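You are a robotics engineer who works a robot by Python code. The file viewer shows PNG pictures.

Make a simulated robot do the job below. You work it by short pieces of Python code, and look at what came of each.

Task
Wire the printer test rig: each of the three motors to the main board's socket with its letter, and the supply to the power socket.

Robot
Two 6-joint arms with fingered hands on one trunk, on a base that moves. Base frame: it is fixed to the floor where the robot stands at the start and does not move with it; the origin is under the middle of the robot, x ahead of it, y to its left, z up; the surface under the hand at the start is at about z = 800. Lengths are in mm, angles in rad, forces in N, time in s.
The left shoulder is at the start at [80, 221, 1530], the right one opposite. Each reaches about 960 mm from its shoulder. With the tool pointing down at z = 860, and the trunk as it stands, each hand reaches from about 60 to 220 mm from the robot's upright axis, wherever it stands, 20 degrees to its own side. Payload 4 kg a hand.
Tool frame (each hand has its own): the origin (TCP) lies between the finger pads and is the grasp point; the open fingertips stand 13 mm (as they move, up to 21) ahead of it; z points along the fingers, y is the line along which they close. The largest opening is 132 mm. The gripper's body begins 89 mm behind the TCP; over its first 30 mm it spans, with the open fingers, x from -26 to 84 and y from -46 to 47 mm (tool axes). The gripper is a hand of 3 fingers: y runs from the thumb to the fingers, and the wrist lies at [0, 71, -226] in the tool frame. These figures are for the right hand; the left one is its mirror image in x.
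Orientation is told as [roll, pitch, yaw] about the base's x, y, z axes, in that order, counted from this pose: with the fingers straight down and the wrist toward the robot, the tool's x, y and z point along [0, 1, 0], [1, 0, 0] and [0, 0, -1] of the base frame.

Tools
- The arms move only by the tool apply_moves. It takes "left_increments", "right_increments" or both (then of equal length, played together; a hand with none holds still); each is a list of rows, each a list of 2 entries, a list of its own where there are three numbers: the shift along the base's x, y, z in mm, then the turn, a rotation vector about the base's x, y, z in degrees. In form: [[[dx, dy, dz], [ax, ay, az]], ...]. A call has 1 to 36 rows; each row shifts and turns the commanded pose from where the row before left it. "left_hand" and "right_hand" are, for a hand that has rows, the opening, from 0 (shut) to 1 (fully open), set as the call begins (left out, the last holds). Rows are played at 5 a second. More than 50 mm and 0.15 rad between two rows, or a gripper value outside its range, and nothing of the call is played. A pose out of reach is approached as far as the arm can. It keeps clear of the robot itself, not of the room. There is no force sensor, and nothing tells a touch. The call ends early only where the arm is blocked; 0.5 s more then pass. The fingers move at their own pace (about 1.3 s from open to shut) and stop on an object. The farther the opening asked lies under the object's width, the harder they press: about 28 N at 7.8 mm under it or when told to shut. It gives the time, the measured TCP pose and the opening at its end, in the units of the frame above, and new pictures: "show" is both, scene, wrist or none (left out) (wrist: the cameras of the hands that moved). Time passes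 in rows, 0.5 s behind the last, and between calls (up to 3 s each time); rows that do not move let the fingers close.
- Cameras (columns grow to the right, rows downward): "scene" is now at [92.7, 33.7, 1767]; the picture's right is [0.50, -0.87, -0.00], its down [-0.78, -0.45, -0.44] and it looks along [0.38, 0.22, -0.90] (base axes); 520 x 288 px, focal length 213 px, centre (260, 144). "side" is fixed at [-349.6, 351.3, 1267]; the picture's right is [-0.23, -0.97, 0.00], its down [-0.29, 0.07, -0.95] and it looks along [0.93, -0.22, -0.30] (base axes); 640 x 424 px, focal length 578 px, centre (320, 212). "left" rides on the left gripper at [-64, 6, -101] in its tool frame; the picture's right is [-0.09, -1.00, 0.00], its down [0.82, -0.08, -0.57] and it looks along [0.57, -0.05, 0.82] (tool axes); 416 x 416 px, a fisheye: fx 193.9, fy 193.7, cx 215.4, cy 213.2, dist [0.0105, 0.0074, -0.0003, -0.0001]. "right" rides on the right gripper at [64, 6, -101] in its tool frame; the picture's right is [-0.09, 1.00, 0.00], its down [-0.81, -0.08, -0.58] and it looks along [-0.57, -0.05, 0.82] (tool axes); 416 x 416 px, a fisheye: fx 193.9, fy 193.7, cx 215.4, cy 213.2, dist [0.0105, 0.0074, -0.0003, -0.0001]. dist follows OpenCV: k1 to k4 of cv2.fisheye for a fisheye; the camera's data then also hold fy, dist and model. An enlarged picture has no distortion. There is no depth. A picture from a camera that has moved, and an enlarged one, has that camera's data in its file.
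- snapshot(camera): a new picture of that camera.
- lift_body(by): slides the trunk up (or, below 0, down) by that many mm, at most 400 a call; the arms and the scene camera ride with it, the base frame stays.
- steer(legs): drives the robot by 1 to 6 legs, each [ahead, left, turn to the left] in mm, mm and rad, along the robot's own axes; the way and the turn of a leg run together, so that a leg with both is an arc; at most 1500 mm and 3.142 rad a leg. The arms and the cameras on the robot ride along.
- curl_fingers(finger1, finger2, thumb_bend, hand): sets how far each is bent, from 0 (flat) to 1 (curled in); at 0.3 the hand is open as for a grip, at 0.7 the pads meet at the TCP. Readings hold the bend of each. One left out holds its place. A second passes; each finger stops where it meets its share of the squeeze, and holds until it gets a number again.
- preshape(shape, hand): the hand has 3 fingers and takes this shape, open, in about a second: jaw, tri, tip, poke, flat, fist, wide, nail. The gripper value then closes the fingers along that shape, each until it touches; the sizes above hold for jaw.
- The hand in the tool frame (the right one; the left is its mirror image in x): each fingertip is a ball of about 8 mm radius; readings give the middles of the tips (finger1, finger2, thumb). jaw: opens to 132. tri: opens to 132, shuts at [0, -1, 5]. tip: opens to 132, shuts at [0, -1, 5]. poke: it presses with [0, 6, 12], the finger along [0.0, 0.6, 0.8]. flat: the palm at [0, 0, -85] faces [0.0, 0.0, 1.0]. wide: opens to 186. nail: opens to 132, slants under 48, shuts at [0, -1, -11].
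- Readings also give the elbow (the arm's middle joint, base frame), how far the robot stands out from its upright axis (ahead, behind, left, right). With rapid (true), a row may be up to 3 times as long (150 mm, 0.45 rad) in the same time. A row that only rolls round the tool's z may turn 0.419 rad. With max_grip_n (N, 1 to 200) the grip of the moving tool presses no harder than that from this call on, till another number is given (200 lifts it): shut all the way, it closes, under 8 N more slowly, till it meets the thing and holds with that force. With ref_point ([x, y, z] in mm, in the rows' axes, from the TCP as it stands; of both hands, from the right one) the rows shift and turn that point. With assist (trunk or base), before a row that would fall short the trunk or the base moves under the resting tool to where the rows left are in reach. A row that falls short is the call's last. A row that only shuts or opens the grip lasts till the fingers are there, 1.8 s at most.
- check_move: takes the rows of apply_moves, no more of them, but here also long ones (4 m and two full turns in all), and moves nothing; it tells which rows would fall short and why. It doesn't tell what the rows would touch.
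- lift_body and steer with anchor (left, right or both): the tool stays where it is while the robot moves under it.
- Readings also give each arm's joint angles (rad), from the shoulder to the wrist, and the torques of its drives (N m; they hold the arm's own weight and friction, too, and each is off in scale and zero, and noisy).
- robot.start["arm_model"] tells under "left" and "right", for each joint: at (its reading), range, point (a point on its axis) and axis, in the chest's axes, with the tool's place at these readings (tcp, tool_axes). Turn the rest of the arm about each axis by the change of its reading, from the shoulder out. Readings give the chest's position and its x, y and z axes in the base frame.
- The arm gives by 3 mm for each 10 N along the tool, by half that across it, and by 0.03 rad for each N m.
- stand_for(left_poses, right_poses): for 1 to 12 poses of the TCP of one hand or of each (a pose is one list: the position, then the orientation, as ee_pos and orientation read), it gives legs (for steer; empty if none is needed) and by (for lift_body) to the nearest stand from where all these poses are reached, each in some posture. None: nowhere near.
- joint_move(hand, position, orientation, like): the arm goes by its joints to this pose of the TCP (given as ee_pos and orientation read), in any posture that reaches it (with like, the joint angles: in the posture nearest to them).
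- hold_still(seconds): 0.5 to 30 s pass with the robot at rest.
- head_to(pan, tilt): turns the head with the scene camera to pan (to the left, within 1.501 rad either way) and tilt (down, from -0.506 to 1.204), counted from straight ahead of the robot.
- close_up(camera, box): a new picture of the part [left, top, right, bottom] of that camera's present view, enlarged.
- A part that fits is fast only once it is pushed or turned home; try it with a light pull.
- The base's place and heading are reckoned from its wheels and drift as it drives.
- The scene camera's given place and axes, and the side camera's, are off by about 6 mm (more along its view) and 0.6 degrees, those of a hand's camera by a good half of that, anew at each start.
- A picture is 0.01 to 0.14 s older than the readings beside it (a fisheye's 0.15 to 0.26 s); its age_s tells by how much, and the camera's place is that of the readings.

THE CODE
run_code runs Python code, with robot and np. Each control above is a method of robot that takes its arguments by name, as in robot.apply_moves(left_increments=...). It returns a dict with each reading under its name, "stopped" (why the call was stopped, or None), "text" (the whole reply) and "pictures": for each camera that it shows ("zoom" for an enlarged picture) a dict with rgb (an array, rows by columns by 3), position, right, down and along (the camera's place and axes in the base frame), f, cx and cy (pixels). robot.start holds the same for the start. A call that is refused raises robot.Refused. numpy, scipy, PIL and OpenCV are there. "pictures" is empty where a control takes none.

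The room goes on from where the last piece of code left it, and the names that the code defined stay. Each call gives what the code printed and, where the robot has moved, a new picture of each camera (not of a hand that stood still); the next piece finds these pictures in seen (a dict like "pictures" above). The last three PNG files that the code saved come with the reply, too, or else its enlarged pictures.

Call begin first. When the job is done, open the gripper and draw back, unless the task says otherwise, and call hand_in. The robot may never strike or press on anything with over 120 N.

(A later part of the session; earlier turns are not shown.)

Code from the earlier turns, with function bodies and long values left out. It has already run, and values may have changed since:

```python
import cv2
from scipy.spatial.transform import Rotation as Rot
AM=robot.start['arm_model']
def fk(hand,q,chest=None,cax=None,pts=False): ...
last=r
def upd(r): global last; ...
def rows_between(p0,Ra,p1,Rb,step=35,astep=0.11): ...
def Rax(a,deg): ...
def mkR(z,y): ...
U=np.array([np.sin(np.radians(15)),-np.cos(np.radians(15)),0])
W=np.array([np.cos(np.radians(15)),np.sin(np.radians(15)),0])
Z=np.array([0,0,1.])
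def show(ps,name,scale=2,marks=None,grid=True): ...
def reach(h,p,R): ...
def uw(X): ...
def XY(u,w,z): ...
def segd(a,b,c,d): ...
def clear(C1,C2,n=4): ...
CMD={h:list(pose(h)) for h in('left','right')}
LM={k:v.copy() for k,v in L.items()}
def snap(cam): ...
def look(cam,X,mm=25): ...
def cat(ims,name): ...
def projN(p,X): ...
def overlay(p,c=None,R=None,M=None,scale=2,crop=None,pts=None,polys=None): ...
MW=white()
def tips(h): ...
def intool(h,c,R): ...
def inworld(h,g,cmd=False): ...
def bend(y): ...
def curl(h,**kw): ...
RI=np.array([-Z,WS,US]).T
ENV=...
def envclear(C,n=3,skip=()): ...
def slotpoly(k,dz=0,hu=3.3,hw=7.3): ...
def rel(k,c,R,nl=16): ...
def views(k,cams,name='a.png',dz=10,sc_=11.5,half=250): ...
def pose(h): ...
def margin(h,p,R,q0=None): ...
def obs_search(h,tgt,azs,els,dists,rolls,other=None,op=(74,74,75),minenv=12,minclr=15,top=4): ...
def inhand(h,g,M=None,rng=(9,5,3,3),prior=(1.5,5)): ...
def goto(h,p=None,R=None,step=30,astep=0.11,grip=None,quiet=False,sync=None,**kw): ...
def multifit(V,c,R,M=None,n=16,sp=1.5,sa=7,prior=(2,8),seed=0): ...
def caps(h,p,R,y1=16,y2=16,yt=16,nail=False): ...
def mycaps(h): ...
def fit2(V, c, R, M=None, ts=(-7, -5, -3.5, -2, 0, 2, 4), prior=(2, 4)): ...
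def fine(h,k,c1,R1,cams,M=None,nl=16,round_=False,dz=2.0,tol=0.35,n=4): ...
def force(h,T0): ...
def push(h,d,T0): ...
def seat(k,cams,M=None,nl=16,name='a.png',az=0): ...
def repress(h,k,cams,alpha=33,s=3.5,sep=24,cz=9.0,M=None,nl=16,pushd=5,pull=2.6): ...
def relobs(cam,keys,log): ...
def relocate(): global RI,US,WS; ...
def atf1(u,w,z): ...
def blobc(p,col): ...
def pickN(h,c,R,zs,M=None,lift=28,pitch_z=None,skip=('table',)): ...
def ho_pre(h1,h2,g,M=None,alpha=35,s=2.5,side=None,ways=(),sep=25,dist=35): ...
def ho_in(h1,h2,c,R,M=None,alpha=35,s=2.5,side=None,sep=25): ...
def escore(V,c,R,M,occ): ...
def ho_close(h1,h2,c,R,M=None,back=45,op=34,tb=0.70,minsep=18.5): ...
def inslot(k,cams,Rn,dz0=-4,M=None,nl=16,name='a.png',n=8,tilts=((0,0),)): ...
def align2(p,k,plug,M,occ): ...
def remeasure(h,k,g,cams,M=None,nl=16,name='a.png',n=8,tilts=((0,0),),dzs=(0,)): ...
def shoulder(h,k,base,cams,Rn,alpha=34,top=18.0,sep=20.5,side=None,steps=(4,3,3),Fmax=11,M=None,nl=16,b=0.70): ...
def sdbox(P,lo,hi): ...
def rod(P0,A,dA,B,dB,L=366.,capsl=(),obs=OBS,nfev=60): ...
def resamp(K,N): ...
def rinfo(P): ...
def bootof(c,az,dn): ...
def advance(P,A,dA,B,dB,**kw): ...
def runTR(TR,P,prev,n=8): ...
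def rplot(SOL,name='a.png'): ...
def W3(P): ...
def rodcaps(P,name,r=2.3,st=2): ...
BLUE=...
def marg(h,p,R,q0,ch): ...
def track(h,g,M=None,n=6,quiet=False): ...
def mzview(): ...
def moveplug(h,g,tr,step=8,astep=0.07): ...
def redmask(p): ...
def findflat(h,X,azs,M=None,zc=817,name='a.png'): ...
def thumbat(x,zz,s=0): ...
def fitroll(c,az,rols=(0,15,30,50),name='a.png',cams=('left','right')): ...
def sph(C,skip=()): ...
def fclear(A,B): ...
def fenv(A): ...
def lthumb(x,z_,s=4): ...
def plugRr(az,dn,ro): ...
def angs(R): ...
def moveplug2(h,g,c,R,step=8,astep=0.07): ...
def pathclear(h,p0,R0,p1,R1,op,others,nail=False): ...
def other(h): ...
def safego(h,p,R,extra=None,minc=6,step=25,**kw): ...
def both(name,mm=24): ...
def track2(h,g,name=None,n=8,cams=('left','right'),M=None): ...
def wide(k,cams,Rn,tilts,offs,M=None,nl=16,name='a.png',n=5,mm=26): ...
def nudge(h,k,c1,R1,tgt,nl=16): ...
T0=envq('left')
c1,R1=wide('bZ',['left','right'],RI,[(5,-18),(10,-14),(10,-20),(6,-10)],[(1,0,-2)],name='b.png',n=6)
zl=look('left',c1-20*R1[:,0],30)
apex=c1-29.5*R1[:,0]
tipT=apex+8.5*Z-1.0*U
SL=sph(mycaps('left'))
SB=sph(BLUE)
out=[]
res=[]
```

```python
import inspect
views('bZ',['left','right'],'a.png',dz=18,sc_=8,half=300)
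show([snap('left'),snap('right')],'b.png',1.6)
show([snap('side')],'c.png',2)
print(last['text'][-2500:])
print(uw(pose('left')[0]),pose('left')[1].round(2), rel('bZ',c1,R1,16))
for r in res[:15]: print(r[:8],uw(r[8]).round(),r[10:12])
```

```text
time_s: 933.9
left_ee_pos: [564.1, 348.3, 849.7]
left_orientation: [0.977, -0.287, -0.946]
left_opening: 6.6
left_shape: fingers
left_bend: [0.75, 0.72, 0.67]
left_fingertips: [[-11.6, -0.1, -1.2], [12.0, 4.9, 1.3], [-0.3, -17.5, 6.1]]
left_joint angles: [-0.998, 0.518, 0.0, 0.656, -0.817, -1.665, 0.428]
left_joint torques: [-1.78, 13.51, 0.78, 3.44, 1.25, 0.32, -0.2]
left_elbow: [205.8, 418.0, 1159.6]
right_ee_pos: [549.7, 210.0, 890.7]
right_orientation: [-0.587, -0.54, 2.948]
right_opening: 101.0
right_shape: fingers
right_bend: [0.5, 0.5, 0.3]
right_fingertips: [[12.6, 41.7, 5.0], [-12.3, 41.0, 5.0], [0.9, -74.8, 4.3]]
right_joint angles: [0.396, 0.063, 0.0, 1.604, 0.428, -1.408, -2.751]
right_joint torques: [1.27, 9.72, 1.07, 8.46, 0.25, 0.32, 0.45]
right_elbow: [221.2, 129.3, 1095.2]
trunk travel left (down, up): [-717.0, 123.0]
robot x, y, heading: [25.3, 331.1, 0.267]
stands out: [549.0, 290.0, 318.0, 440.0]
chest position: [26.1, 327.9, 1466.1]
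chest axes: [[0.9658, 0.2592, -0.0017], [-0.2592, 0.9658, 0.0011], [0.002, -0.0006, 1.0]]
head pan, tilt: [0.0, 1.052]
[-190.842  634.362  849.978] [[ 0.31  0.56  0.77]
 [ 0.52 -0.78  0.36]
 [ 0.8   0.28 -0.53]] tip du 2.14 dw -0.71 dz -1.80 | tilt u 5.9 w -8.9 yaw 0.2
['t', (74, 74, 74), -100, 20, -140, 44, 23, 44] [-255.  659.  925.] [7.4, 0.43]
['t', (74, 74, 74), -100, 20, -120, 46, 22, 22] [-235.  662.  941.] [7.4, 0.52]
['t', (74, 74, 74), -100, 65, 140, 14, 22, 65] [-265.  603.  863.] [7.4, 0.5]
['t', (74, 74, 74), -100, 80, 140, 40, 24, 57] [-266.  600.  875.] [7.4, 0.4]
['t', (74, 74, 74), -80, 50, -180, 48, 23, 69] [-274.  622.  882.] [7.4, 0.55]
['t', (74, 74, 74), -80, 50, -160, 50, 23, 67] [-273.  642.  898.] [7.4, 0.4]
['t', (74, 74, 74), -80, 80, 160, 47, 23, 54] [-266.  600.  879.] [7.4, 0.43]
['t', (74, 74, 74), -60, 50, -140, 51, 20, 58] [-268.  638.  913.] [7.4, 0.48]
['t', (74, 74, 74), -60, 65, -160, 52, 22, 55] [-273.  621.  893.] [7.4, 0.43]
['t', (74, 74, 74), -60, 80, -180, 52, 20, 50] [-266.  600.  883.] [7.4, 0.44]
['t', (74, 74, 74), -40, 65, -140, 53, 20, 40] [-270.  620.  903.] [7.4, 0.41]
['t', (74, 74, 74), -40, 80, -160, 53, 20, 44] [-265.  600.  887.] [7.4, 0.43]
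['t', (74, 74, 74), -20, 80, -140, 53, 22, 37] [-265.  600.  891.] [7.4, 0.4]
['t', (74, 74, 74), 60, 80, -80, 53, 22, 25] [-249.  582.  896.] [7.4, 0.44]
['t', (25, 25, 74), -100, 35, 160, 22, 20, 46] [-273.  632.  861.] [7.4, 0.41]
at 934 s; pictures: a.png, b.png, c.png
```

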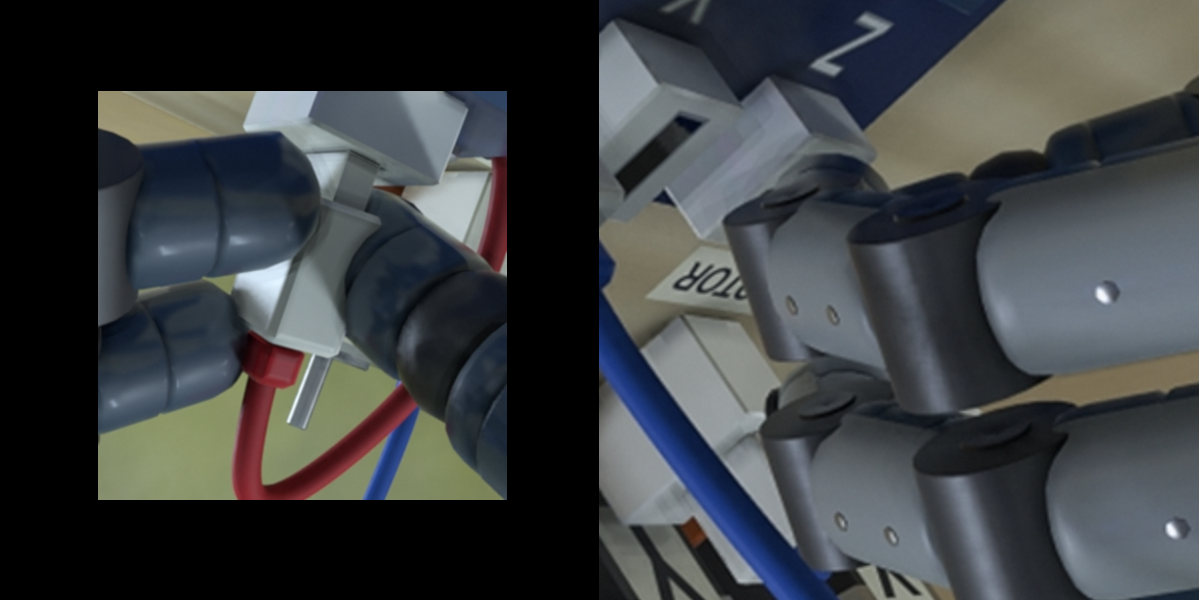

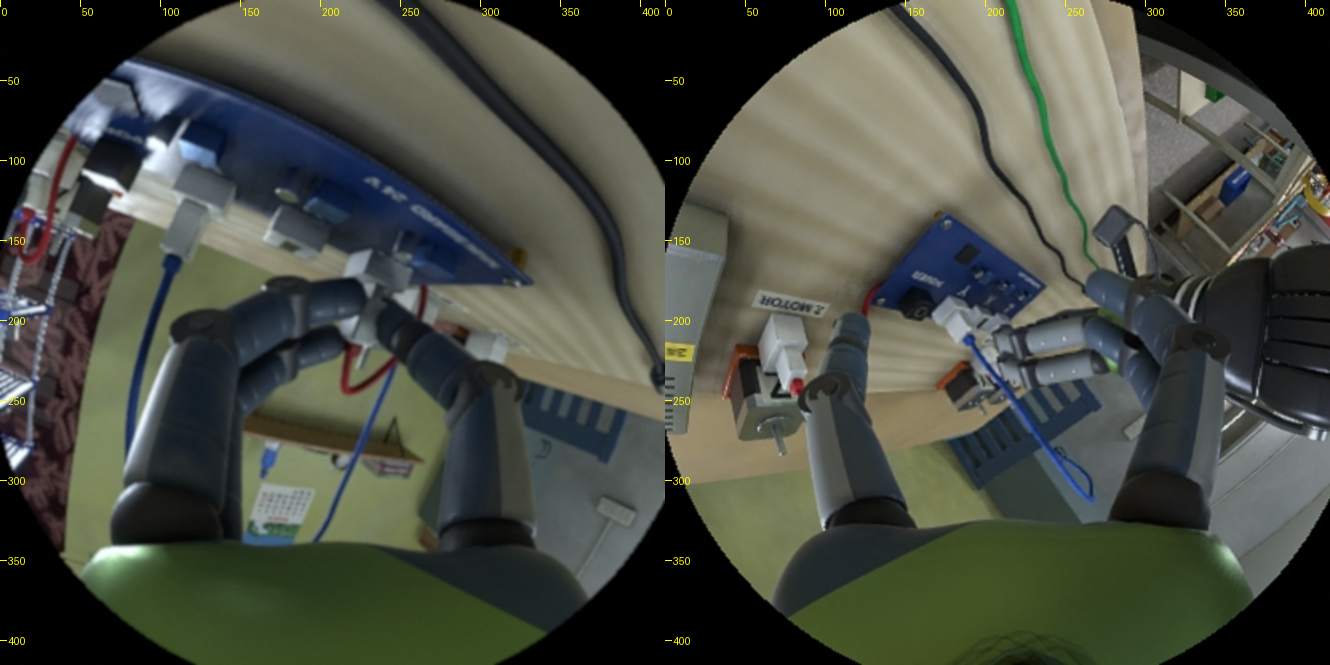

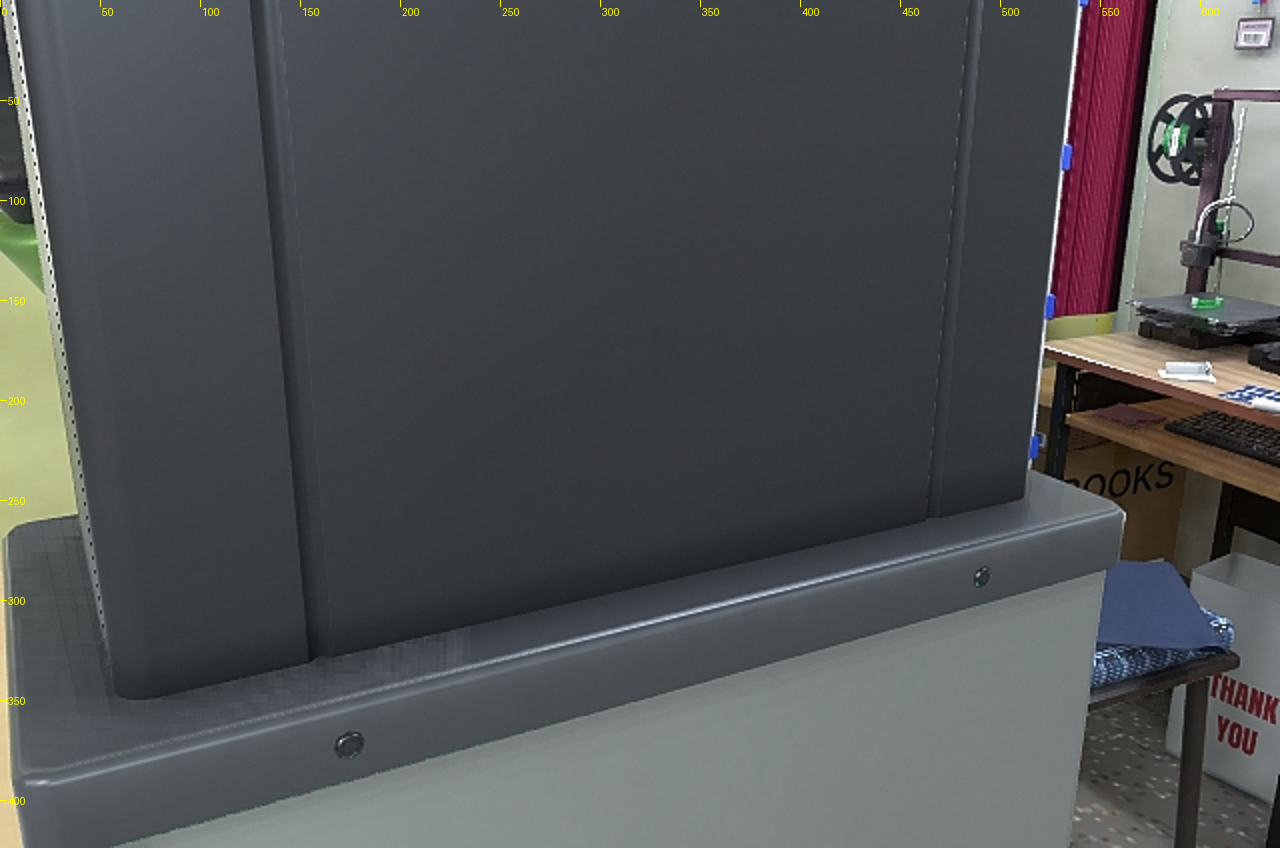

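```python
print(len(out),len(res),out[0][:8],out[0][10:] )
print({k:(uw(a).round(),uw(b).round(),r) for k,a,b,r in BLUE})
pl,Rl=pose('left');wl=pl+Rl@np.array([0,71,-226.]);el_=np.array(last['left_elbow']);print('left wrist',uw(wl).round(),'elbow',uw(el_).round())
LARM=[('fa',wl,el_,55.)]
cand=[]
for o in res:
    p,R=o[8],o[9];wr=p+R@np.array([0,71,-226.])
    cand.append((o[0],o[1],o[2],o[3],o[4],o[5],o[6],o[7],uw(wr).round(),round(segd(wr,wr+1e-3,wl,el_)),o[10:12]))
cand.sort(key=lambda t:-t[8][0])
for c_ in cand[:30]: print(c_)
show([snap('scene')],'a.png',2.5)
```

```text
978 528 ['t', (74, 74, 74), -100, 20, -180, 24, 15, 68] [7.4]
{'blue0': (array([-256.,  686.,  857.]), array([-257.,  686.,  875.]), 2.3), 'blue1': (array([-257.,  686.,  875.]), array([-257.,  686.,  893.]), 2.3), 'blue2': (array([-257.,  686.,  893.]), array([-257.,  686.,  912.]), 2.3), 'blue3': (array([-257.,  686.,  912.]), array([-255.,  686.,  930.]), 2.3), 'blue4': (array([-255.,  686.,  930.]), array([-252.,  684.,  948.]), 2.3), 'blue5': (array([-252.,  684.,  948.]), array([-245.,  682.,  964.]), 2.3), 'blue6': (array([-245.,  682.,  964.]), array([-235.,  678.,  980.]), 2.3), 'blue7': (array([-235.,  678.,  980.]), array([-223.,  673.,  992.]), 2.3), 'blue8': (array([-223.,  673.,  992.]), array([-207.,  667.,  999.]), 2.3), 'blue9': (array([-207.,  667.,  999.]), array([-191.,  660., 1002.]), 2.3), 'blue10': (array([-191.,  660., 1002.]), array([-174.,  653.,  999.]), 2.3), 'blue11': (array([-174.,  653.,  999.]), array([-159.,  647.,  992.]), 2.3), 'blue12': (array([-159.,  647.,  992.]), array([-146.,  642.,  980.]), 2.3), 'blue13': (array([-146.,  642.,  980.]), array([-136.,  638.,  964.]), 2.3), 'blue14': (array([-136.,  638.,  964.]), array([-130.,  636.,  948.]), 2.3), 'blue15':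 (array([-130.,  636.,  948.]), array([-126.,  634.,  930.]), 2.3), 'blue16': (array([-126.,  634.,  930.]), array([-124.,  633.,  912.]), 2.3), 'blue17': (array([-124.,  633.,  912.]), array([-124.,  633.,  893.]), 2.3), 'blue18': (array([-124.,  633.,  893.]), array([-125.,  634.,  875.]), 2.3), 'blue19': (array([-125.,  634.,  875.]), array([-125.,  634.,  857.]), 2.3), 'plugbY': (array([-125.,  634.,  836.]), array([-125.,  634.,  848.]), 9.0), 'plugmY': (array([-256.,  686.,  836.]), array([-256.,  686.,  848.]), 9.0)}
left wrist [-94. 471. 991.] elbow [-350.  307. 1160.]
('t', (25, 25, 74), 0, 65, 60, 19, 7, 6, array([   9.,  710., 1034.]), 264, [7.4, 0.09])
('t', (25, 25, 74), 20, 65, 80, 16, 8, 17, array([   2.,  738., 1027.]), 287, [7.4, 0.1])
('t', (40, 40, 40), -40, 50, 20, 28, 11, 2, array([   1.,  603., 1031.]), 168, [7.4, 0.25])
('f2', (25, 74, 74), 0, 35, 120, 48, 9, 7, array([ -11.,  649., 1009.]), 198, [7.4, 0.59])
('f2', (25, 74, 25), 0, 35, 120, 48, 9, 4, array([ -11.,  649., 1009.]), 198, [7.4, 0.59])
('t', (74, 74, 74), -60, 65, 20, 19, 9, 7, array([ -13.,  582., 1067.]), 157, [7.4, 0.42])
('t', (25, 25, 74), -60, 65, 20, 16, 9, 7, array([ -13.,  582., 1067.]), 157, [7.4, 0.42])
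('t', (74, 74, 74), 60, 65, 140, 11, 10, 19, array([ -15.,  739., 1048.]), 286, [7.4, 0.13])
('t', (25, 25, 74), 60, 65, 140, 11, 10, 5, array([ -15.,  739., 1048.]), 286, [7.4, 0.13])
('f2', (25, 74, 74), -20, 35, 140, 49, 6, 3, array([ -17.,  581., 1006.]), 135, [7.4, 1.13])
('f2', (25, 74, 25), -20, 35, 140, 49, 6, 3, array([ -17.,  581., 1006.]), 135, [7.4, 1.13])
('f2', (25, 74, 74), 20, 35, 120, 49, 11, 14, array([ -26.,  714., 1009.]), 253, [7.4, 0.3])
('f2', (25, 74, 74), -20, 35, 60, 50, 10, 9, array([ -26.,  583., 1019.]), 134, [7.4, 0.3])
('f2', (25, 74, 25), -20, 35, 60, 50, 10, 9, array([ -26.,  583., 1019.]), 134, [7.4, 0.3])
('f1', (74, 25, 74), -20, 35, 80, 51, 10, 3, array([ -29.,  561., 1012.]), 114, [7.4, 0.51])
('f1', (74, 25, 25), -20, 35, 80, 51, 10, 3, array([ -29.,  561., 1012.]), 114, [7.4, 0.51])
('t', (74, 74, 74), -60, 50, -20, 50, 10, 2, array([ -29.,  610., 1087.]), 182, [7.4, 0.26])
('t', (25, 25, 74), -60, 50, -20, 50, 10, 2, array([ -29.,  610., 1087.]), 182, [7.4, 0.26])
('t', (74, 74, 74), -60, 80, 40, 29, 12, 3, array([ -40.,  579., 1089.]), 156, [7.4, 0.5])
('t', (25, 25, 74), -60, 80, 40, 23, 12, 3, array([ -40.,  579., 1089.]), 156, [7.4, 0.5])
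('t', (74, 74, 74), -80, 65, 0, 33, 12, 13, array([ -42.,  567., 1088.]), 146, [7.4, 0.49])
('t', (25, 25, 74), -80, 65, 0, 29, 12, 13, array([ -42.,  567., 1088.]), 146, [7.4, 0.49])
('t', (74, 74, 74), 0, 35, -20, 46, 6, 21, array([ -42.,  774., 1052.]), 313, [7.0, 0.17])
('t', (25, 25, 74), 0, 35, -20, 38, 6, 21, array([ -42.,  774., 1052.]), 313, [7.0, 0.17])
('f2', (25, 74, 74), 0, 50, -160, 30, 7, 21, array([ -44.,  636., 1048.]), 182, [7.2, 0.16])
('f2', (25, 74, 25), 0, 50, -160, 30, 7, 21, array([ -44.,  636., 1048.]), 182, [7.2, 0.16])
('t', (74, 74, 74), -80, 50, -20, 47, 10, 11, array([ -49.,  553., 1087.]), 134, [7.4, 0.5])
('t', (25, 25, 74), -80, 50, -20, 50, 10, 11, array([ -49.,  553., 1087.]), 134, [7.4, 0.5])
('f2', (25, 74, 25), 20, 50, -140, 13, 8, 29, array([ -52.,  686., 1049.]), 227, [7.4, 0.19])
('t', (74, 74, 74), -80, 80, 20, 35, 13, 5, array([ -52.,  573., 1097.]), 154, [7.4, 0.46])
at 934 s; pictures: a.png
```

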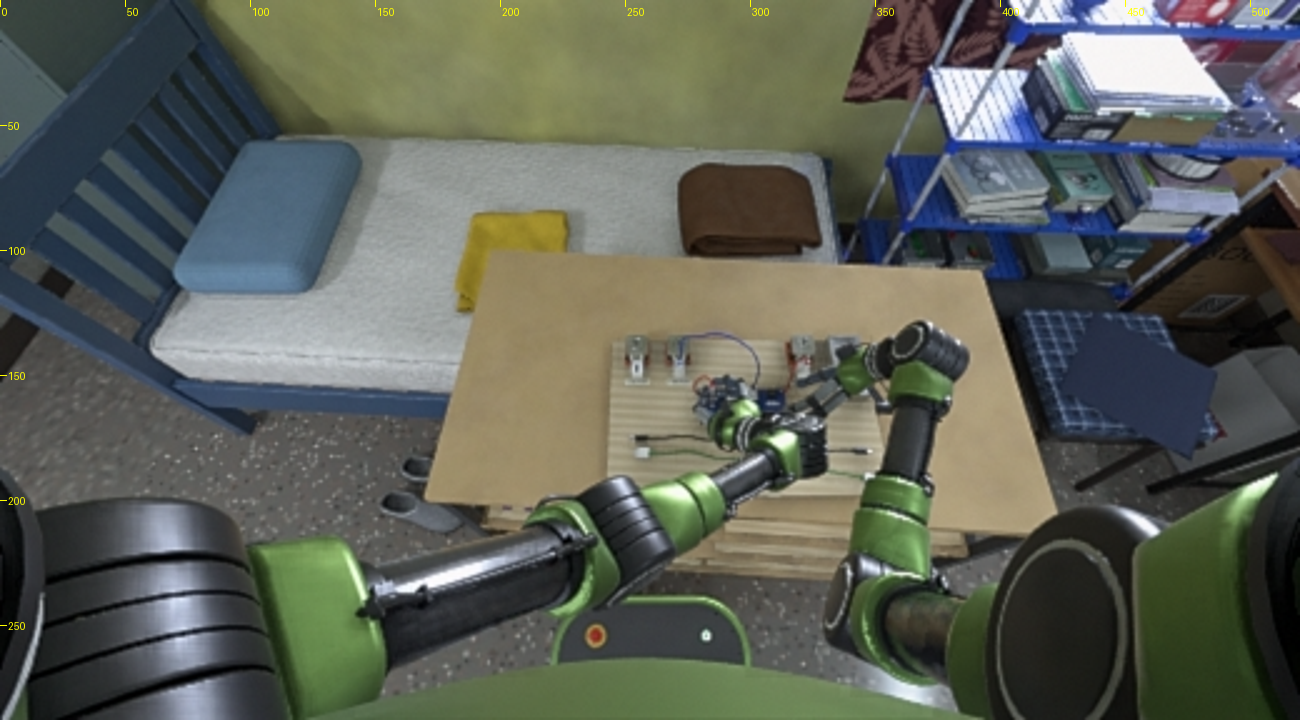

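```python
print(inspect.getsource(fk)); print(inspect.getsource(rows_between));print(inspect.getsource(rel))
print({k:np.round(v,2).tolist() if not isinstance(v,(str,dict)) else v for k,v in AM['right'].items()})
print(ENV.keys())
for nm,a,b,r in mycaps('left'): print(nm,(uw(a)-uw(LM['bZ'])).round(),(uw(b)-uw(LM['bZ'])).round(),r)
```

```text
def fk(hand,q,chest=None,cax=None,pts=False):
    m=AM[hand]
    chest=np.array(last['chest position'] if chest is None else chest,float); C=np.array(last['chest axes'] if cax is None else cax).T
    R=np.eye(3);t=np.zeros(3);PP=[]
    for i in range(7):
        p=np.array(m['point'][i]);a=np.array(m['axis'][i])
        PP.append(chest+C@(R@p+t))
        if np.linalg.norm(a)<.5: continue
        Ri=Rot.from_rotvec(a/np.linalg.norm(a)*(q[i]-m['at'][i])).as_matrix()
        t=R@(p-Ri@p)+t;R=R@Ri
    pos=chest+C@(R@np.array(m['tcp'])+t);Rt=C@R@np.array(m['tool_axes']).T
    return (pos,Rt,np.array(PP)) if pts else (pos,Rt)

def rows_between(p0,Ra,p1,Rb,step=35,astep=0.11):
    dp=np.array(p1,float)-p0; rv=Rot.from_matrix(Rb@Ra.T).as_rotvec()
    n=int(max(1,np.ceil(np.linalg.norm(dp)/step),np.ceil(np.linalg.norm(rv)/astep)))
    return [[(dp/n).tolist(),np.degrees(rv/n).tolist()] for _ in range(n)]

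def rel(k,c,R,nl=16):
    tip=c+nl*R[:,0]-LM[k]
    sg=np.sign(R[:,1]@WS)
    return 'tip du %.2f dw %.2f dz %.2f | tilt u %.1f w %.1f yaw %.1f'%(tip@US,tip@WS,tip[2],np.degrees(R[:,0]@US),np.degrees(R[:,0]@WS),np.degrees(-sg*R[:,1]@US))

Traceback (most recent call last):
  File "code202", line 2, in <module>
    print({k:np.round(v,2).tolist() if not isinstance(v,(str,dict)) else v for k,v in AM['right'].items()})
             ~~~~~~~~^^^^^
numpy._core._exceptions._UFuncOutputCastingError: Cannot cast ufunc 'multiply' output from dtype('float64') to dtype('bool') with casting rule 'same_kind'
at 934 s; pictures: none, as the robot has not moved
```

```python
for nm,a,b,r in mycaps('left'): print(nm,(uw(a)-uw(LM['bZ'])).round(),(uw(b)-uw(LM['bZ'])).round(),r)
PL=fk('left',last['left_joint angles'],pts=True)[2];print([uw(x).round().tolist() for x in PL])
def armcaps(h,q):
    P=fk(h,q,pts=True)[2];return [('ua',P[1],P[3],65.),('fa',P[3],P[5],52.),('w',P[5],P[6],52.)]
LA=armcaps('left',last['left_joint angles'])+mycaps('left')[-3:]
cand=[]
for o in res:
    q=o[12];ac=clear(armcaps('right',q)+caps('right',o[8],o[9],*o[1])[-3:],LA,1)[0][0]
    if ac>10: cand.append((ac,o))
cand.sort(key=lambda t:-min(t[1][6],t[1][7]*1.0,t[1][5]))
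for ac,o in cand[:28]:
    ok,t=reach('right',o[8],o[9]);print(ac,o[:8],o[11],uw(o[8]+o[9]@[0,71,-226]).round(),np.round(o[12],1)[4:],ok)
```

```text
f10 [ 48. -63.  60.] [ 51. -21.  38.] 10.0
f11 [ 51. -21.  38.] [30. -4. 18.] 9.3
f12 [30. -4. 18.] [12.  2.  5.] 8.0
f20 [ 38. -52.  79.] [ 42. -10.  58.] 10.0
f21 [ 42. -10.  58.] [23.  8. 38.] 9.3
f22 [23.  8. 38.] [ 6. 15. 26.] 8.0
t0 [-10. -74.  51.] [-31. -42.  22.] 11.0
t1 [-31. -42.  22.] [-16. -16.  16.] 9.5
t2 [-16. -16.  16.] [-9.  1. 10.] 8.0
palm [  6. -97.  72.] [ 42. -84.  83.] 28.0
cam [  44. -112.   62.] [  56. -113.   24.] 19.0
wr [  37. -110.   95.] [ 105. -160.  158.] 45.0
[[-530.0, 184.0, 1570.0], [-530.0, 184.0, 1467.0], [-483.0, 215.0, 1369.0], [-347.0, 304.0, 1160.0], [-274.0, 350.0, 1082.0], [-94.0, 467.0, 992.0], [-142.0, 496.0, 951.0]]
48.3 ['f1', (40, 60, 40), 60, 50, -60, 11, 17, 20] 0.46 [-158.  765. 1069.] [-0.2 -1.5 -2.1] True
22.9 ['f1', (40, 60, 40), 60, 50, -100, 11, 15, 37] 0.33 [-146.  747. 1077.] [ 0.1 -1.3 -2.7] True
19.1 ['f2', (60, 40, 40), 60, 50, -80, 11, 14, 30] 0.51 [-135.  741. 1077.] [-0.1 -1.5 -2.4] True
13.4 ['f1', (40, 60, 40), 40, 50, -100, 11, 13, 29] 0.62 [-111.  722. 1077.] [ 0.1 -1.4 -2.4] True
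98.5 ['t', (40, 40, 40), 60, 65, 120, 17, 18, 11] 0.1 [ -62.  769. 1047.] [ 0.8 -1.9  1. ] False
10.3 ['f1', (74, 25, 74), 60, 65, -40, 16, 11, 17] 0.28 [-153.  733. 1084.] [-0.4 -1.7 -1.8] True
30.7 ['f2', (25, 74, 74), 20, 35, 120, 49, 11, 14] 0.3 [ -26.  714. 1009.] [-1.6  1.7 -1.5] False
10.3 ['f1', (74, 25, 25), 60, 65, -40, 15, 11, 14] 0.28 [-153.  733. 1084.] [-0.4 -1.7 -1.8] True
55.8 ['t', (74, 74, 74), 60, 65, 140, 11, 10, 19] 0.13 [ -15.  739. 1048.] [ 0.9 -1.9  1.4] False
70.7 ['t', (25, 25, 74), 20, 65, 80, 16, 8, 17] 0.1 [   2.  738. 1027.] [ 0.9 -1.9  0.8] False
82.2 ['t', (74, 74, 74), 20, 35, -40, 48, 10, 7] 0.09 [-113.  788. 1087.] [ 0.2 -1.9 -1.3] True
97.1 ['t', (74, 74, 74), 0, 35, -20, 46, 6, 21] 0.17 [ -42.  774. 1052.] [ 0.5 -1.8 -0.8] True
97.1 ['t', (25, 25, 74), 0, 35, -20, 38, 6, 21] 0.17 [ -42.  774. 1052.] [ 0.5 -1.8 -0.8] True
57.5 ['t', (74, 74, 74), 20, 20, -60, 46, 6, 8] 0.12 [ -64.  765. 1076.] [ 0.4 -1.9 -1.6] True
37.3 ['t', (25, 25, 74), 0, 65, 60, 19, 7, 6] 0.09 [   9.  710. 1034.] [ 0.9 -1.9  0.8] False
55.8 ['t', (25, 25, 74), 60, 65, 140, 11, 10, 5] 0.13 [ -15.  739. 1048.] [ 0.9 -1.9  1.4] False
23.9 ['t', (40, 40, 40), 60, 35, -80, 41, 8, 5] 0.26 [-156.  756. 1101.] [ 0.1 -1.7 -2.4] True
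42.3 ['t', (74, 74, 74), 60, 35, -60, 50, 17, 2] 0.13 [-206.  774. 1114.] [-0.  -1.9 -2.1] True
42.3 ['t', (25, 25, 74), 60, 35, -60, 50, 17, 2] 0.13 [-206.  774. 1114.] [-0.  -1.9 -2.1] True
15.7 ['t', (40, 40, 40), 60, 35, -100, 42, 8, 2] 0.33 [-122.  736. 1101.] [ 0.2 -1.7 -2.7] True
at 934 s; pictures: scene, side
```

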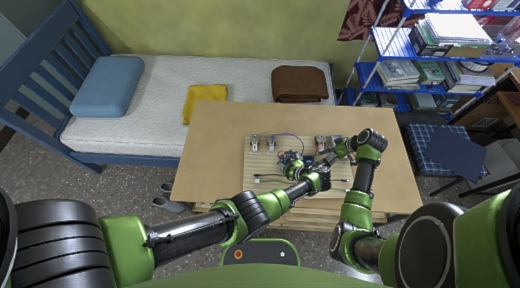

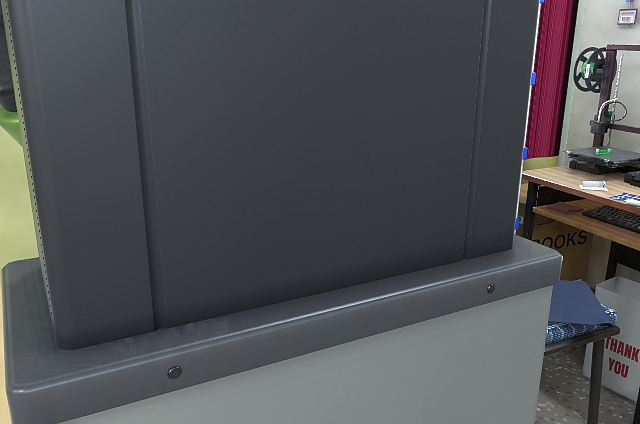

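```python
AP=LM['bZ']+XY(-6.5,6,44.5)
SL=sph(mycaps('left'));SB=sph(BLUE);SLA=sph(LA)
def presspose(op,dig,az,el,ro,ap=None):
    ap=AP if ap is None else ap
    zz=-(Rax(Z,az)@U*np.cos(np.radians(el))+Z*np.sin(np.radians(el)));R=mkR(zz,Rax(zz,ro)@np.cross(zz,Z))
    t={'f1':[12,op[0],5],'f2':[-12,op[1],5],'t':[0,-op[2],4]}[dig]
    return ap+8*Z-R@np.array(t,float),R
o2=[]
q0=cand[0][1][12]
for op in [(30,60,30),(40,60,40),(20,45,20),(25,74,40),(16,50,40)]:
  for az in (45,55,65,75,85):
    for el in (35,42,50,58):
      for ro in (-100,-80,-60,-40):
        p,R=presspose(op,'f1',az,el,ro)
        e=99;cl=99;cb=99
        for dz in (0,-6):
            A=sph(caps('right',p+dz*Z,R,*op));e=min(e,fenv(A));cl=min(cl,fclear(A,SL));cb=min(cb,fclear(A,SB))
        if e<10 or cl<8 or cb<14: continue
        m,q=margin('right',p,R,q0)
        if m<0.25: continue
        AR=sph(armcaps('right',q));ac=fclear(AR,SLA);ab=fclear(AR,SB)
        o2.append((min(e,25)+min(cl,15)+min(cb,25)+min(ac,40)/2+min(ab,20),op,az,el,ro,round(e),round(cl),round(cb),round(ac),round(ab),m,p,R,q))
o2.sort(key=lambda t:-t[0])
for o in o2[:14]: print(o[1:11],np.round(o[13],1))
```

```text
((20, 45, 20), 65, 42, -100, 22, 10, 29, 39, 46, 0.25) [-0.1  0.6  0.   0.7  0.2 -1.4 -2.8]
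((20, 45, 20), 55, 35, -100, 19, 10, 36, 66, 59, 0.33) [-0.   0.7  0.   0.5  0.3 -1.4 -2.7]
((30, 60, 30), 75, 50, -60, 23, 10, 20, 47, 40, 0.49) [-0.2  0.7  0.   0.6 -0.3 -1.5 -2.2]
((16, 50, 40), 65, 42, -100, 20, 10, 27, 34, 44, 0.25) [-0.1  0.6  0.   0.8  0.2 -1.4 -2.8]
((20, 45, 20), 55, 42, -100, 23, 10, 34, 28, 45, 0.39) [-0.1  0.6  0.   0.8  0.2 -1.4 -2.6]
((16, 50, 40), 55, 35, -100, 16, 10, 35, 58, 56, 0.34) [-0.   0.7  0.   0.6  0.3 -1.4 -2.7]
((30, 60, 30), 55, 42, -100, 17, 10, 35, 37, 51, 0.38) [-0.1  0.6  0.   0.7  0.2 -1.4 -2.6]
((16, 50, 40), 65, 42, -80, 17, 10, 23, 51, 47, 0.51) [-0.1  0.7  0.   0.6 -0.  -1.5 -2.4]
((16, 50, 40), 45, 35, -100, 16, 10, 29, 37, 51, 0.49) [-0.   0.6  0.   0.8  0.3 -1.5 -2.5]
((30, 60, 30), 55, 42, -80, 14, 10, 30, 54, 54, 0.54) [-0.1  0.7  0.   0.6  0.  -1.5 -2.3]
((30, 60, 30), 65, 42, -80, 14, 10, 27, 82, 55, 0.37) [-0.1  0.8  0.   0.4 -0.  -1.4 -2.5]
((16, 50, 40), 55, 42, -80, 17, 10, 22, 38, 46, 0.46) [-0.1  0.6  0.   0.7  0.  -1.5 -2.3]
((30, 60, 30), 45, 35, -100, 13, 10, 37, 53, 58, 0.46) [-0.   0.6  0.   0.6  0.3 -1.4 -2.5]
((30, 60, 30), 85, 50, -60, 23, 10, 15, 49, 37, 0.53) [-0.2  0.7  0.   0.6 -0.3 -1.5 -2.4]
at 934 s; pictures: none, as the robot has not moved
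```

```python
op=(30,60,30);pP,RP=presspose(op,'f1',55,42,-80)
print(uw(pP).round())
pr,Rr=pose('right')
hd=Rax(Z,55)@U
ways=[(XY(-40,600,960),Rr),(XY(-40,740,975),None),(pP+110*hd+50*Z,RP),(pP+60*hd+14*Z,RP),(pP+25*hd+12*Z,RP),(pP+12*Z,RP)]
ways[1]=(ways[1][0],Rot.from_rotvec(0.4*Rot.from_matrix(RP@Rr.T).as_rotvec()).as_matrix()@Rr)
p0,R0=pr,Rr;q=np.array(last['right_joint angles'])
for p,R in ways:
    m,q=margin('right',p,R,q)
    print(uw(p).round(),pathclear('right',p0,R0,p,R,op,[mycaps('left'),BLUE]),m,q.round(1),round(fclear(sph(armcaps('right',q)),SLA)));p0,R0=p,R
```

```text
[-196.  661.  865.]
[-40. 600. 960.] (51.2, [13.9, 68.1]) 0.3 [ 0.4  0.1  0.   1.7  0.4 -1.6 -2.7] 74
[-40. 740. 975.] (68.8, [47.6, 62.0]) 0.39 [ 0.3  0.7  0.   1.   0.2 -1.5 -2.6] 89
[-133.  751.  915.] (65.3, [96.5, 68.1]) -1 [ 0.   1.   0.   0.2 -0.  -1.3 -2.4] 167
[-162.  710.  879.] (34.4, [38.1, 42.3]) -1 [-0.   0.9  0.   0.2 -0.  -1.3 -2.4] 138
[-182.  682.  877.] (32.4, [18.4, 30.8]) 0.0 [-0.1  1.   0.   0.   0.  -1.2 -2.3] 156
[-196.  661.  877.] (26.2, [12.9, 28.4]) -1 [-0.1  1.   0.   0.   0.  -1.2 -2.3] 148
at 934 s; pictures: none, as the robot has not moved
```

```python
WO=np.array([0,71,-226.])
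def hR(az,el,ro):
    zz=-(Rax(Z,az)@U*np.cos(np.radians(el))+Z*np.sin(np.radians(el)));return mkR(zz,Rax(zz,ro)@np.cross(zz,Z))
print(uw(pP+RP@WO).round(),uw(pr+Rr@WO).round())
qP=[o for o in o2 if o[1:5]==((30,60,30),55,42,-80)][0][13]
def chk(ways,p0,R0,q,op,h='right',others=None):
    for p,R in ways:
        mm=9
        for t in (0.25,0.5,0.75,1):
            m,q=margin(h,p0+t*(p-p0),Rot.from_rotvec(t*Rot.from_matrix(R@R0.T).as_rotvec()).as_matrix()@R0,q);mm=min(mm,m)
        print(uw(p).round(),pathclear(h,p0,R0,p,R,op,others or [mycaps(other(h)),BLUE]),mm,q.round(1),round(fclear(sph(armcaps(h,q)),sph(armcaps(other(h),last[other(h)+'_joint angles'])))),round(fclear(sph(armcaps(h,q)),SB)));p0,R0=p,R
wP=pP+RP@WO
def bywrist(w,R): return (w-R@WO,R)
ways=[(XY(-40,600,960),Rr),(XY(-40,720,975),hR(20,48,-80)),bywrist(wP+XY(35,0,55),hR(55,62,-80)),bywrist(wP+XY(0,0,28),hR(55,53,-80)),bywrist(wP+XY(0,0,17),hR(55,46,-80)),(pP+10*Z,RP)]
chk(ways,pr,Rr,np.array(last['right_joint angles']),op)
```

```text
[-137.  767. 1068.] [  66.  564. 1088.]
[-40. 600. 960.] (51.2, [13.9, 68.1]) 0.27 [ 0.4  0.1  0.   1.7  0.4 -1.6 -2.7] 74 191
[-40. 720. 975.] (70.0, [46.7, 55.1]) 0.2 [ 0.2  0.6  0.   1.1 -0.  -1.8 -2. ] 80 209
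[-117.  724.  891.] (42.8, [52.6, 51.7]) 0.29 [-0.   0.6  0.   0.9 -0.2 -1.4 -2.3] 39 104
[-172.  695.  874.] (32.6, [17.8, 32.7]) 0.56 [-0.1  0.6  0.   0.8 -0.1 -1.5 -2.3] 40 70
[-188.  673.  874.] (30.7, [14.0, 29.9]) 0.51 [-0.1  0.6  0.   0.7 -0.  -1.5 -2.3] 44 60
[-196.  661.  875.] (25.3, [13.4, 28.8]) 0.49 [-0.1  0.7  0.   0.7  0.  -1.5 -2.3] 47 54
at 934 s; pictures: none, as the robot has not moved
```

```python
safego('right',*ways[0])
curl('right',finger1=bend(30),finger2=bend(60),thumb_bend=bend(30))
for w_ in ways[1:3]:
    if not safego('right',*w_): break
else:
    safego('right',*ways[3],step=12)
print(uw(pose('left')[0]),last['left_fingertips'])
views('bZ',['left','right'],'a.png',dz=25,sc_=8,half=330)
```

```text
clear 29.1 [30.1, 70.4]
right tips [[11.5, 30.7, 4.1], [-12.6, 61.0, 6.3], [0.1, -32.8, 4.9]] [0.56, 0.38, 0.56]
  clear 68.2 [46.2, 54.9]
  clear 40.4 [52.3, 51.5]
  clear 31.0 [17.8, 32.3]
[-190.885  634.412  849.906] [[-12.1, -1.3, -3.0], [12.1, 4.1, 1.6], [-0.3, -17.5, 6.1]]
at 944 s; pictures: scene, right, side, a.png
```

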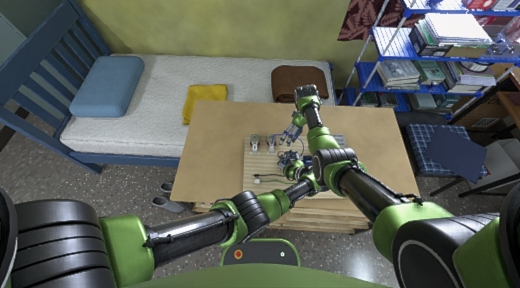

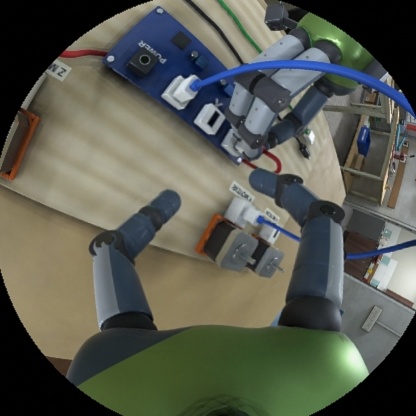

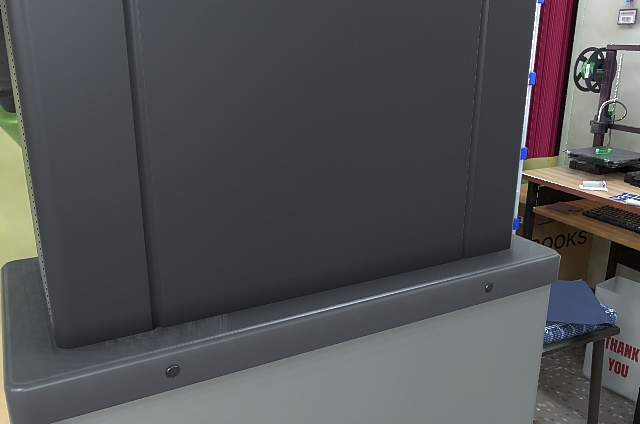

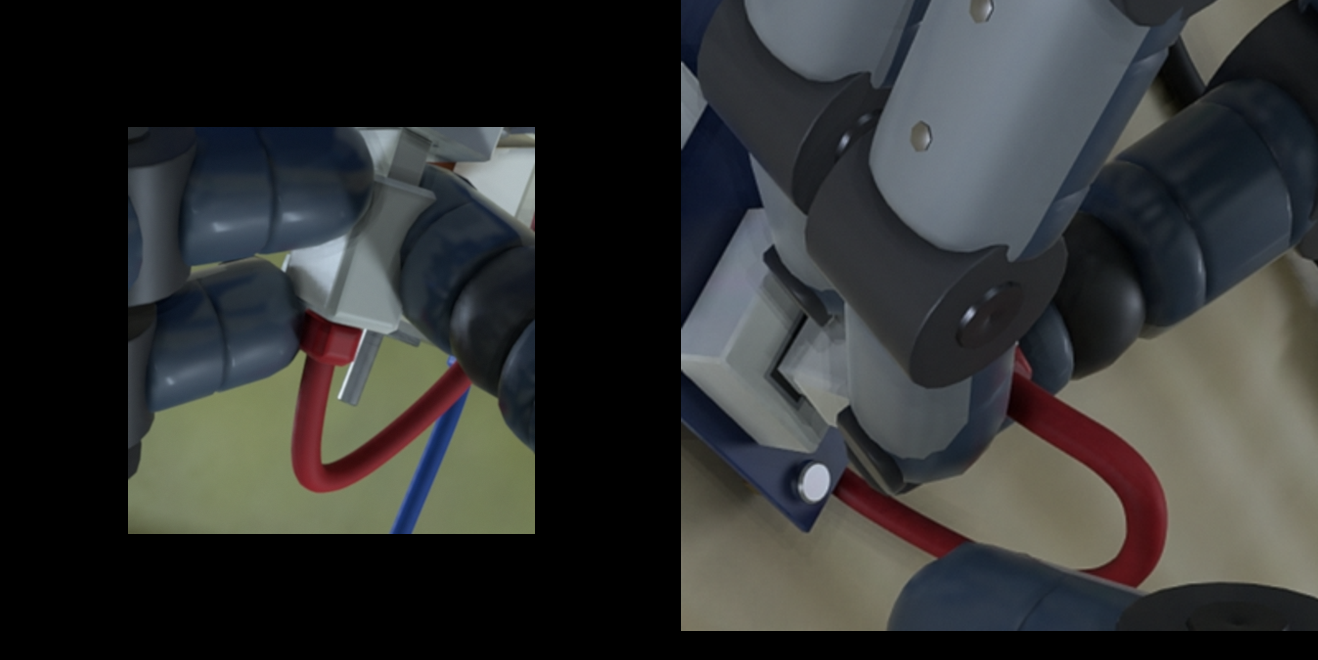

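```python
zl=look('left',LM['bZ']+XY(-12,3,30),34);zr=look('right',LM['bZ']+XY(-12,3,30),34)
def redmask(p):
    im=p['rgb'].astype(float);r,g,b=im[...,0],im[...,1],im[...,2];return ((r>1.9*g)&(r>1.6*b)&(r>35)).astype(np.uint8)
DL=cv2.distanceTransform(redmask(zl),cv2.DIST_L2,5);DR=cv2.distanceTransform(redmask(zr),cv2.DIST_L2,5)
G=np.array([[a,b,c] for a in np.arange(-45,8,.5) for b in np.arange(-15,25,.5) for c in np.arange(20,55,.5)])
X=LM['bZ']+G[:,:1]*U+G[:,1:2]*W+G[:,2:]*Z
def samp(p,D):
    q=projN(p,X);d=np.linalg.norm(X-p['position'],axis=1);ok=(q[:,0]>0)&(q[:,0]<D.shape[1]-1)&(q[:,1]>0)&(q[:,1]<D.shape[0]-1)
    qi=np.clip(q.round().astype(int),0,D.shape[0]-1);return D[qi[:,1],qi[:,0]]*d/p['f']*ok
s=np.minimum(samp(zl,DL),samp(zr,DR));print(s.max())
S_=G[s>1.5]
for z in np.arange(24,50,2):
    k=S_[np.abs(S_[:,2]-z)<.3]
    if len(k):
        a=k[k[:,0]>k[:,0].max()-2.5];b=k[k[:,0]<k[:,0].min()+2.5];print(z,a.mean(0).round(1),b.mean(0).round(1),len(k))
top=S_[S_[:,2]>=S_[:,2].max()-0.6].mean(0);print(top)
cat([overlay(v,scale=1.5,pts=[AP,LM['bZ']+XY(*top)]+list(tips('right'))) for v in (zl,zr)],'a.png')
```

```text
1.9087987129796815
26 [-19.8   0.2  26. ] [-19.8   0.2  26. ] 2
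28 [-19.3   1.   28. ] [-19.3   1.   28. ] 3
30 [-18.5   1.8  30. ] [-18.5   1.8  30. ] 4
32 [-18.    2.4  32. ] [-18.    2.4  32. ] 4
34 [-4.5  6.2 34. ] [-17.3   3.5  34. ] 5
36 [-5.   6.5 36. ] [-16.8   4.5  36. ] 5
38 [-5.8  7.2 38. ] [-16.1   5.7  38. ] 9
40 [-6.5  7.8 40. ] [-20.   13.2  40. ] 9
42 [-7.7  8.3 42. ] [-17.8  12.8  42. ] 24
44 [-10.1   9.4  44. ] [-15.   12.2  44. ] 39
[-13.491  13.897  45.172]
at 944 s; pictures: a.png
```

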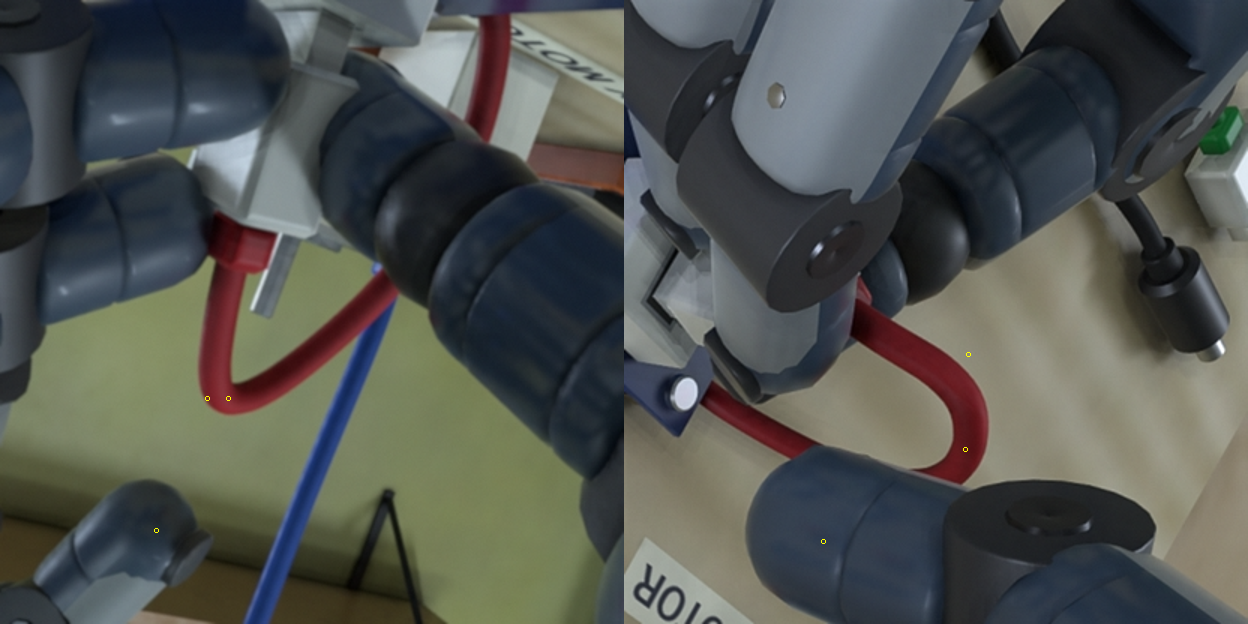

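```python
g=intool('left',c1,R1)
c1,R1=remeasure('left','bZ',g,['left','right'],tilts=((0,0),(3,-3)),n=8)
b=LM['bZ']
RED=[('r0',b+XY(-2,4,28),b+XY(-7.7,8.3,42),2.3),('r1',b+XY(-7.7,8.3,42),b+XY(-13.5,14,45),2.3),('r2',b+XY(-13.5,14,45),b+XY(-25,24,38),3.),('r3',b+XY(-25,24,38),b+XY(-32,22,10),4.)]
print('top front edge',uw(c1-9*R1[:,0]-8*R1[:,1]*np.sign(R1[:,1]@W)-b).round(1))
```

```text
align left 8 shift [ 1.36  0.68 -0.43] bias 0.0 med 1.0
   align: slot hidden
bZ tip du 1.21 dw 3.21 dz -2.68 | tilt u 3.4 w 5.4 yaw 6.2 (86, 0.75, 0.66, 0.49) in tool [-1.  -8.1  1.7]
  tips [array([ 4.4, -8. , 10.4]), array([-12.6,  10.3,   7.4]), array([ 3.9,  1.4, -9.5])] [[-12.1, -1.3, -3.0], [12.1, 4.1, 1.6], [-0.3, -17.5, 6.1]]
top front edge [ 0.6 -7.  21.5]
at 944 s; pictures: a.png
```

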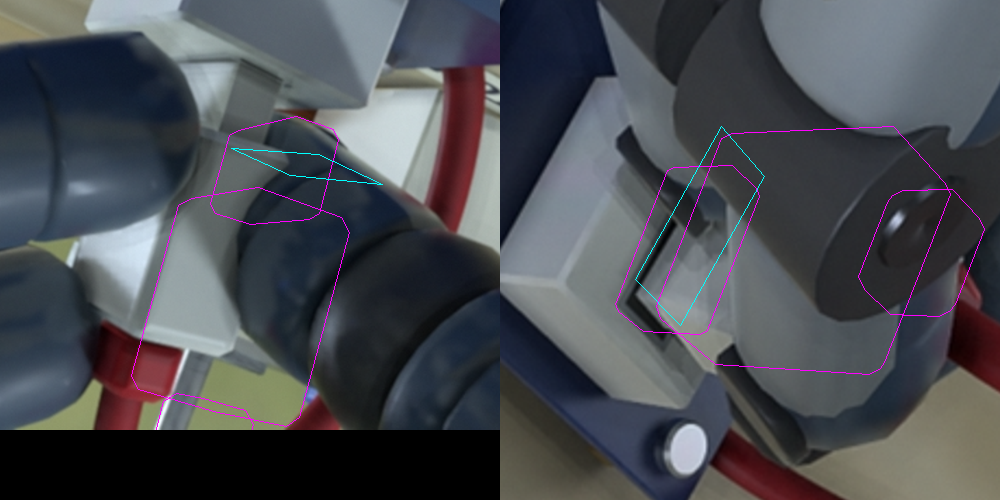

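```python
c1,R1=inworld('left',g)
V=[look(cam,c1,24) for cam in('left','right')]
c2,R2,qf=multifit(V,c1,R1,MW,n=8,sp=0.7,sa=3,prior=(1.5,6));print(rel('bZ',c2,R2),qf)
cat([overlay(v,c2,R2,MW,scale=1.5,polys=[slotpoly('bZ')],pts=tips('left')) for v in V],'a.png')
print('top front edge',uw(c2-9*R2[:,0]-8*R2[:,1]*np.sign(R2[:,1]@W)-b).round(1))
```

```text
tip du 2.77 dw -1.22 dz -1.64 | tilt u 9.1 w -9.9 yaw -7.2 (98, 0.65, 0.71, 0.61)
top front edge [-2.2 -4.7 23.9]
at 944 s; pictures: a.png
```

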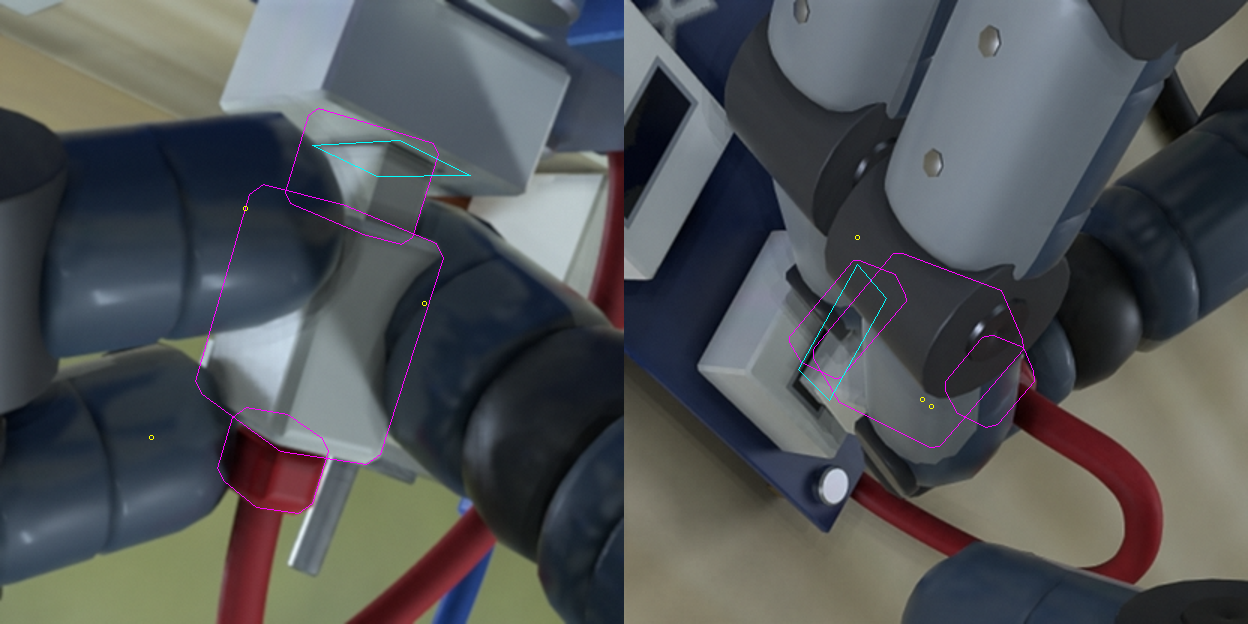

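```python
c1,R1=c2,R2
SR=sph(RED);SL=sph(mycaps('left'))
PLG=[('pl',b+XY(2,0,2),b+XY(0,3,14),9.)];SP=sph(PLG)
BC=b+XY(-1.5,-8,31.3)
o3=[]
for dig,ops in (('f1',[(74,30,30),(74,74,74),(74,30,10),(60,30,10),(60,74,10),(45,74,10),(30,60,30),(20,60,74),(74,10,10)]),('f2',[(30,74,30),(30,74,10),(30,60,10),(74,45,10),(60,30,30),(10,74,10),(60,20,74)]),('t',[(74,74,74),(25,25,74),(10,10,74),(74,74,20)])):
 for op_ in ops:
  for az in range(0,121,15):
    for el in (25,35,45,55,65,75):
      for ro in range(-180,180,20):
        p,R=presspose(op_,dig,az,el,ro,BC-8*Z)
        wr=uw(p+R@WO)
        if wr[1]<690 or wr[1]>790: continue
        A=sph(caps('right',p-6*Z,R,*op_));e=fenv(A)
        if e<5: continue
        cl=fclear(A,SL)
        if cl<3: continue
        A0=sph(caps('right',p,R,*op_));cr=fclear(A0,SR);cb=min(fclear(A,SB),fclear(A0,SB))
        if cr<2 or cb<5 or fclear(A0,SP)<2: continue
        o3.append([dig,op_,az,el,ro,round(e),round(cl),round(cr),round(cb),p,R])
print(len(o3))
o4=[]
for o in o3:
    m,q=margin('right',o[9],o[10],qP)
    if m<0.12 or q[3]<0.3: continue
    AR=sph(armcaps('right',q));ac=fclear(AR,SLA)
    if ac>8: o4.append(o+[m,round(ac),q])
o4.sort(key=lambda o:-(min(o[5],12)+min(o[6],8)+2*min(o[7],5)+min(o[8],15)))
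print(len(o4))
for o in o4[:25]: print(o[:9],o[11:13],o[13].round(1)[3:])
```

```text
0
0
at 944 s; pictures: none, as the robot has not moved
```

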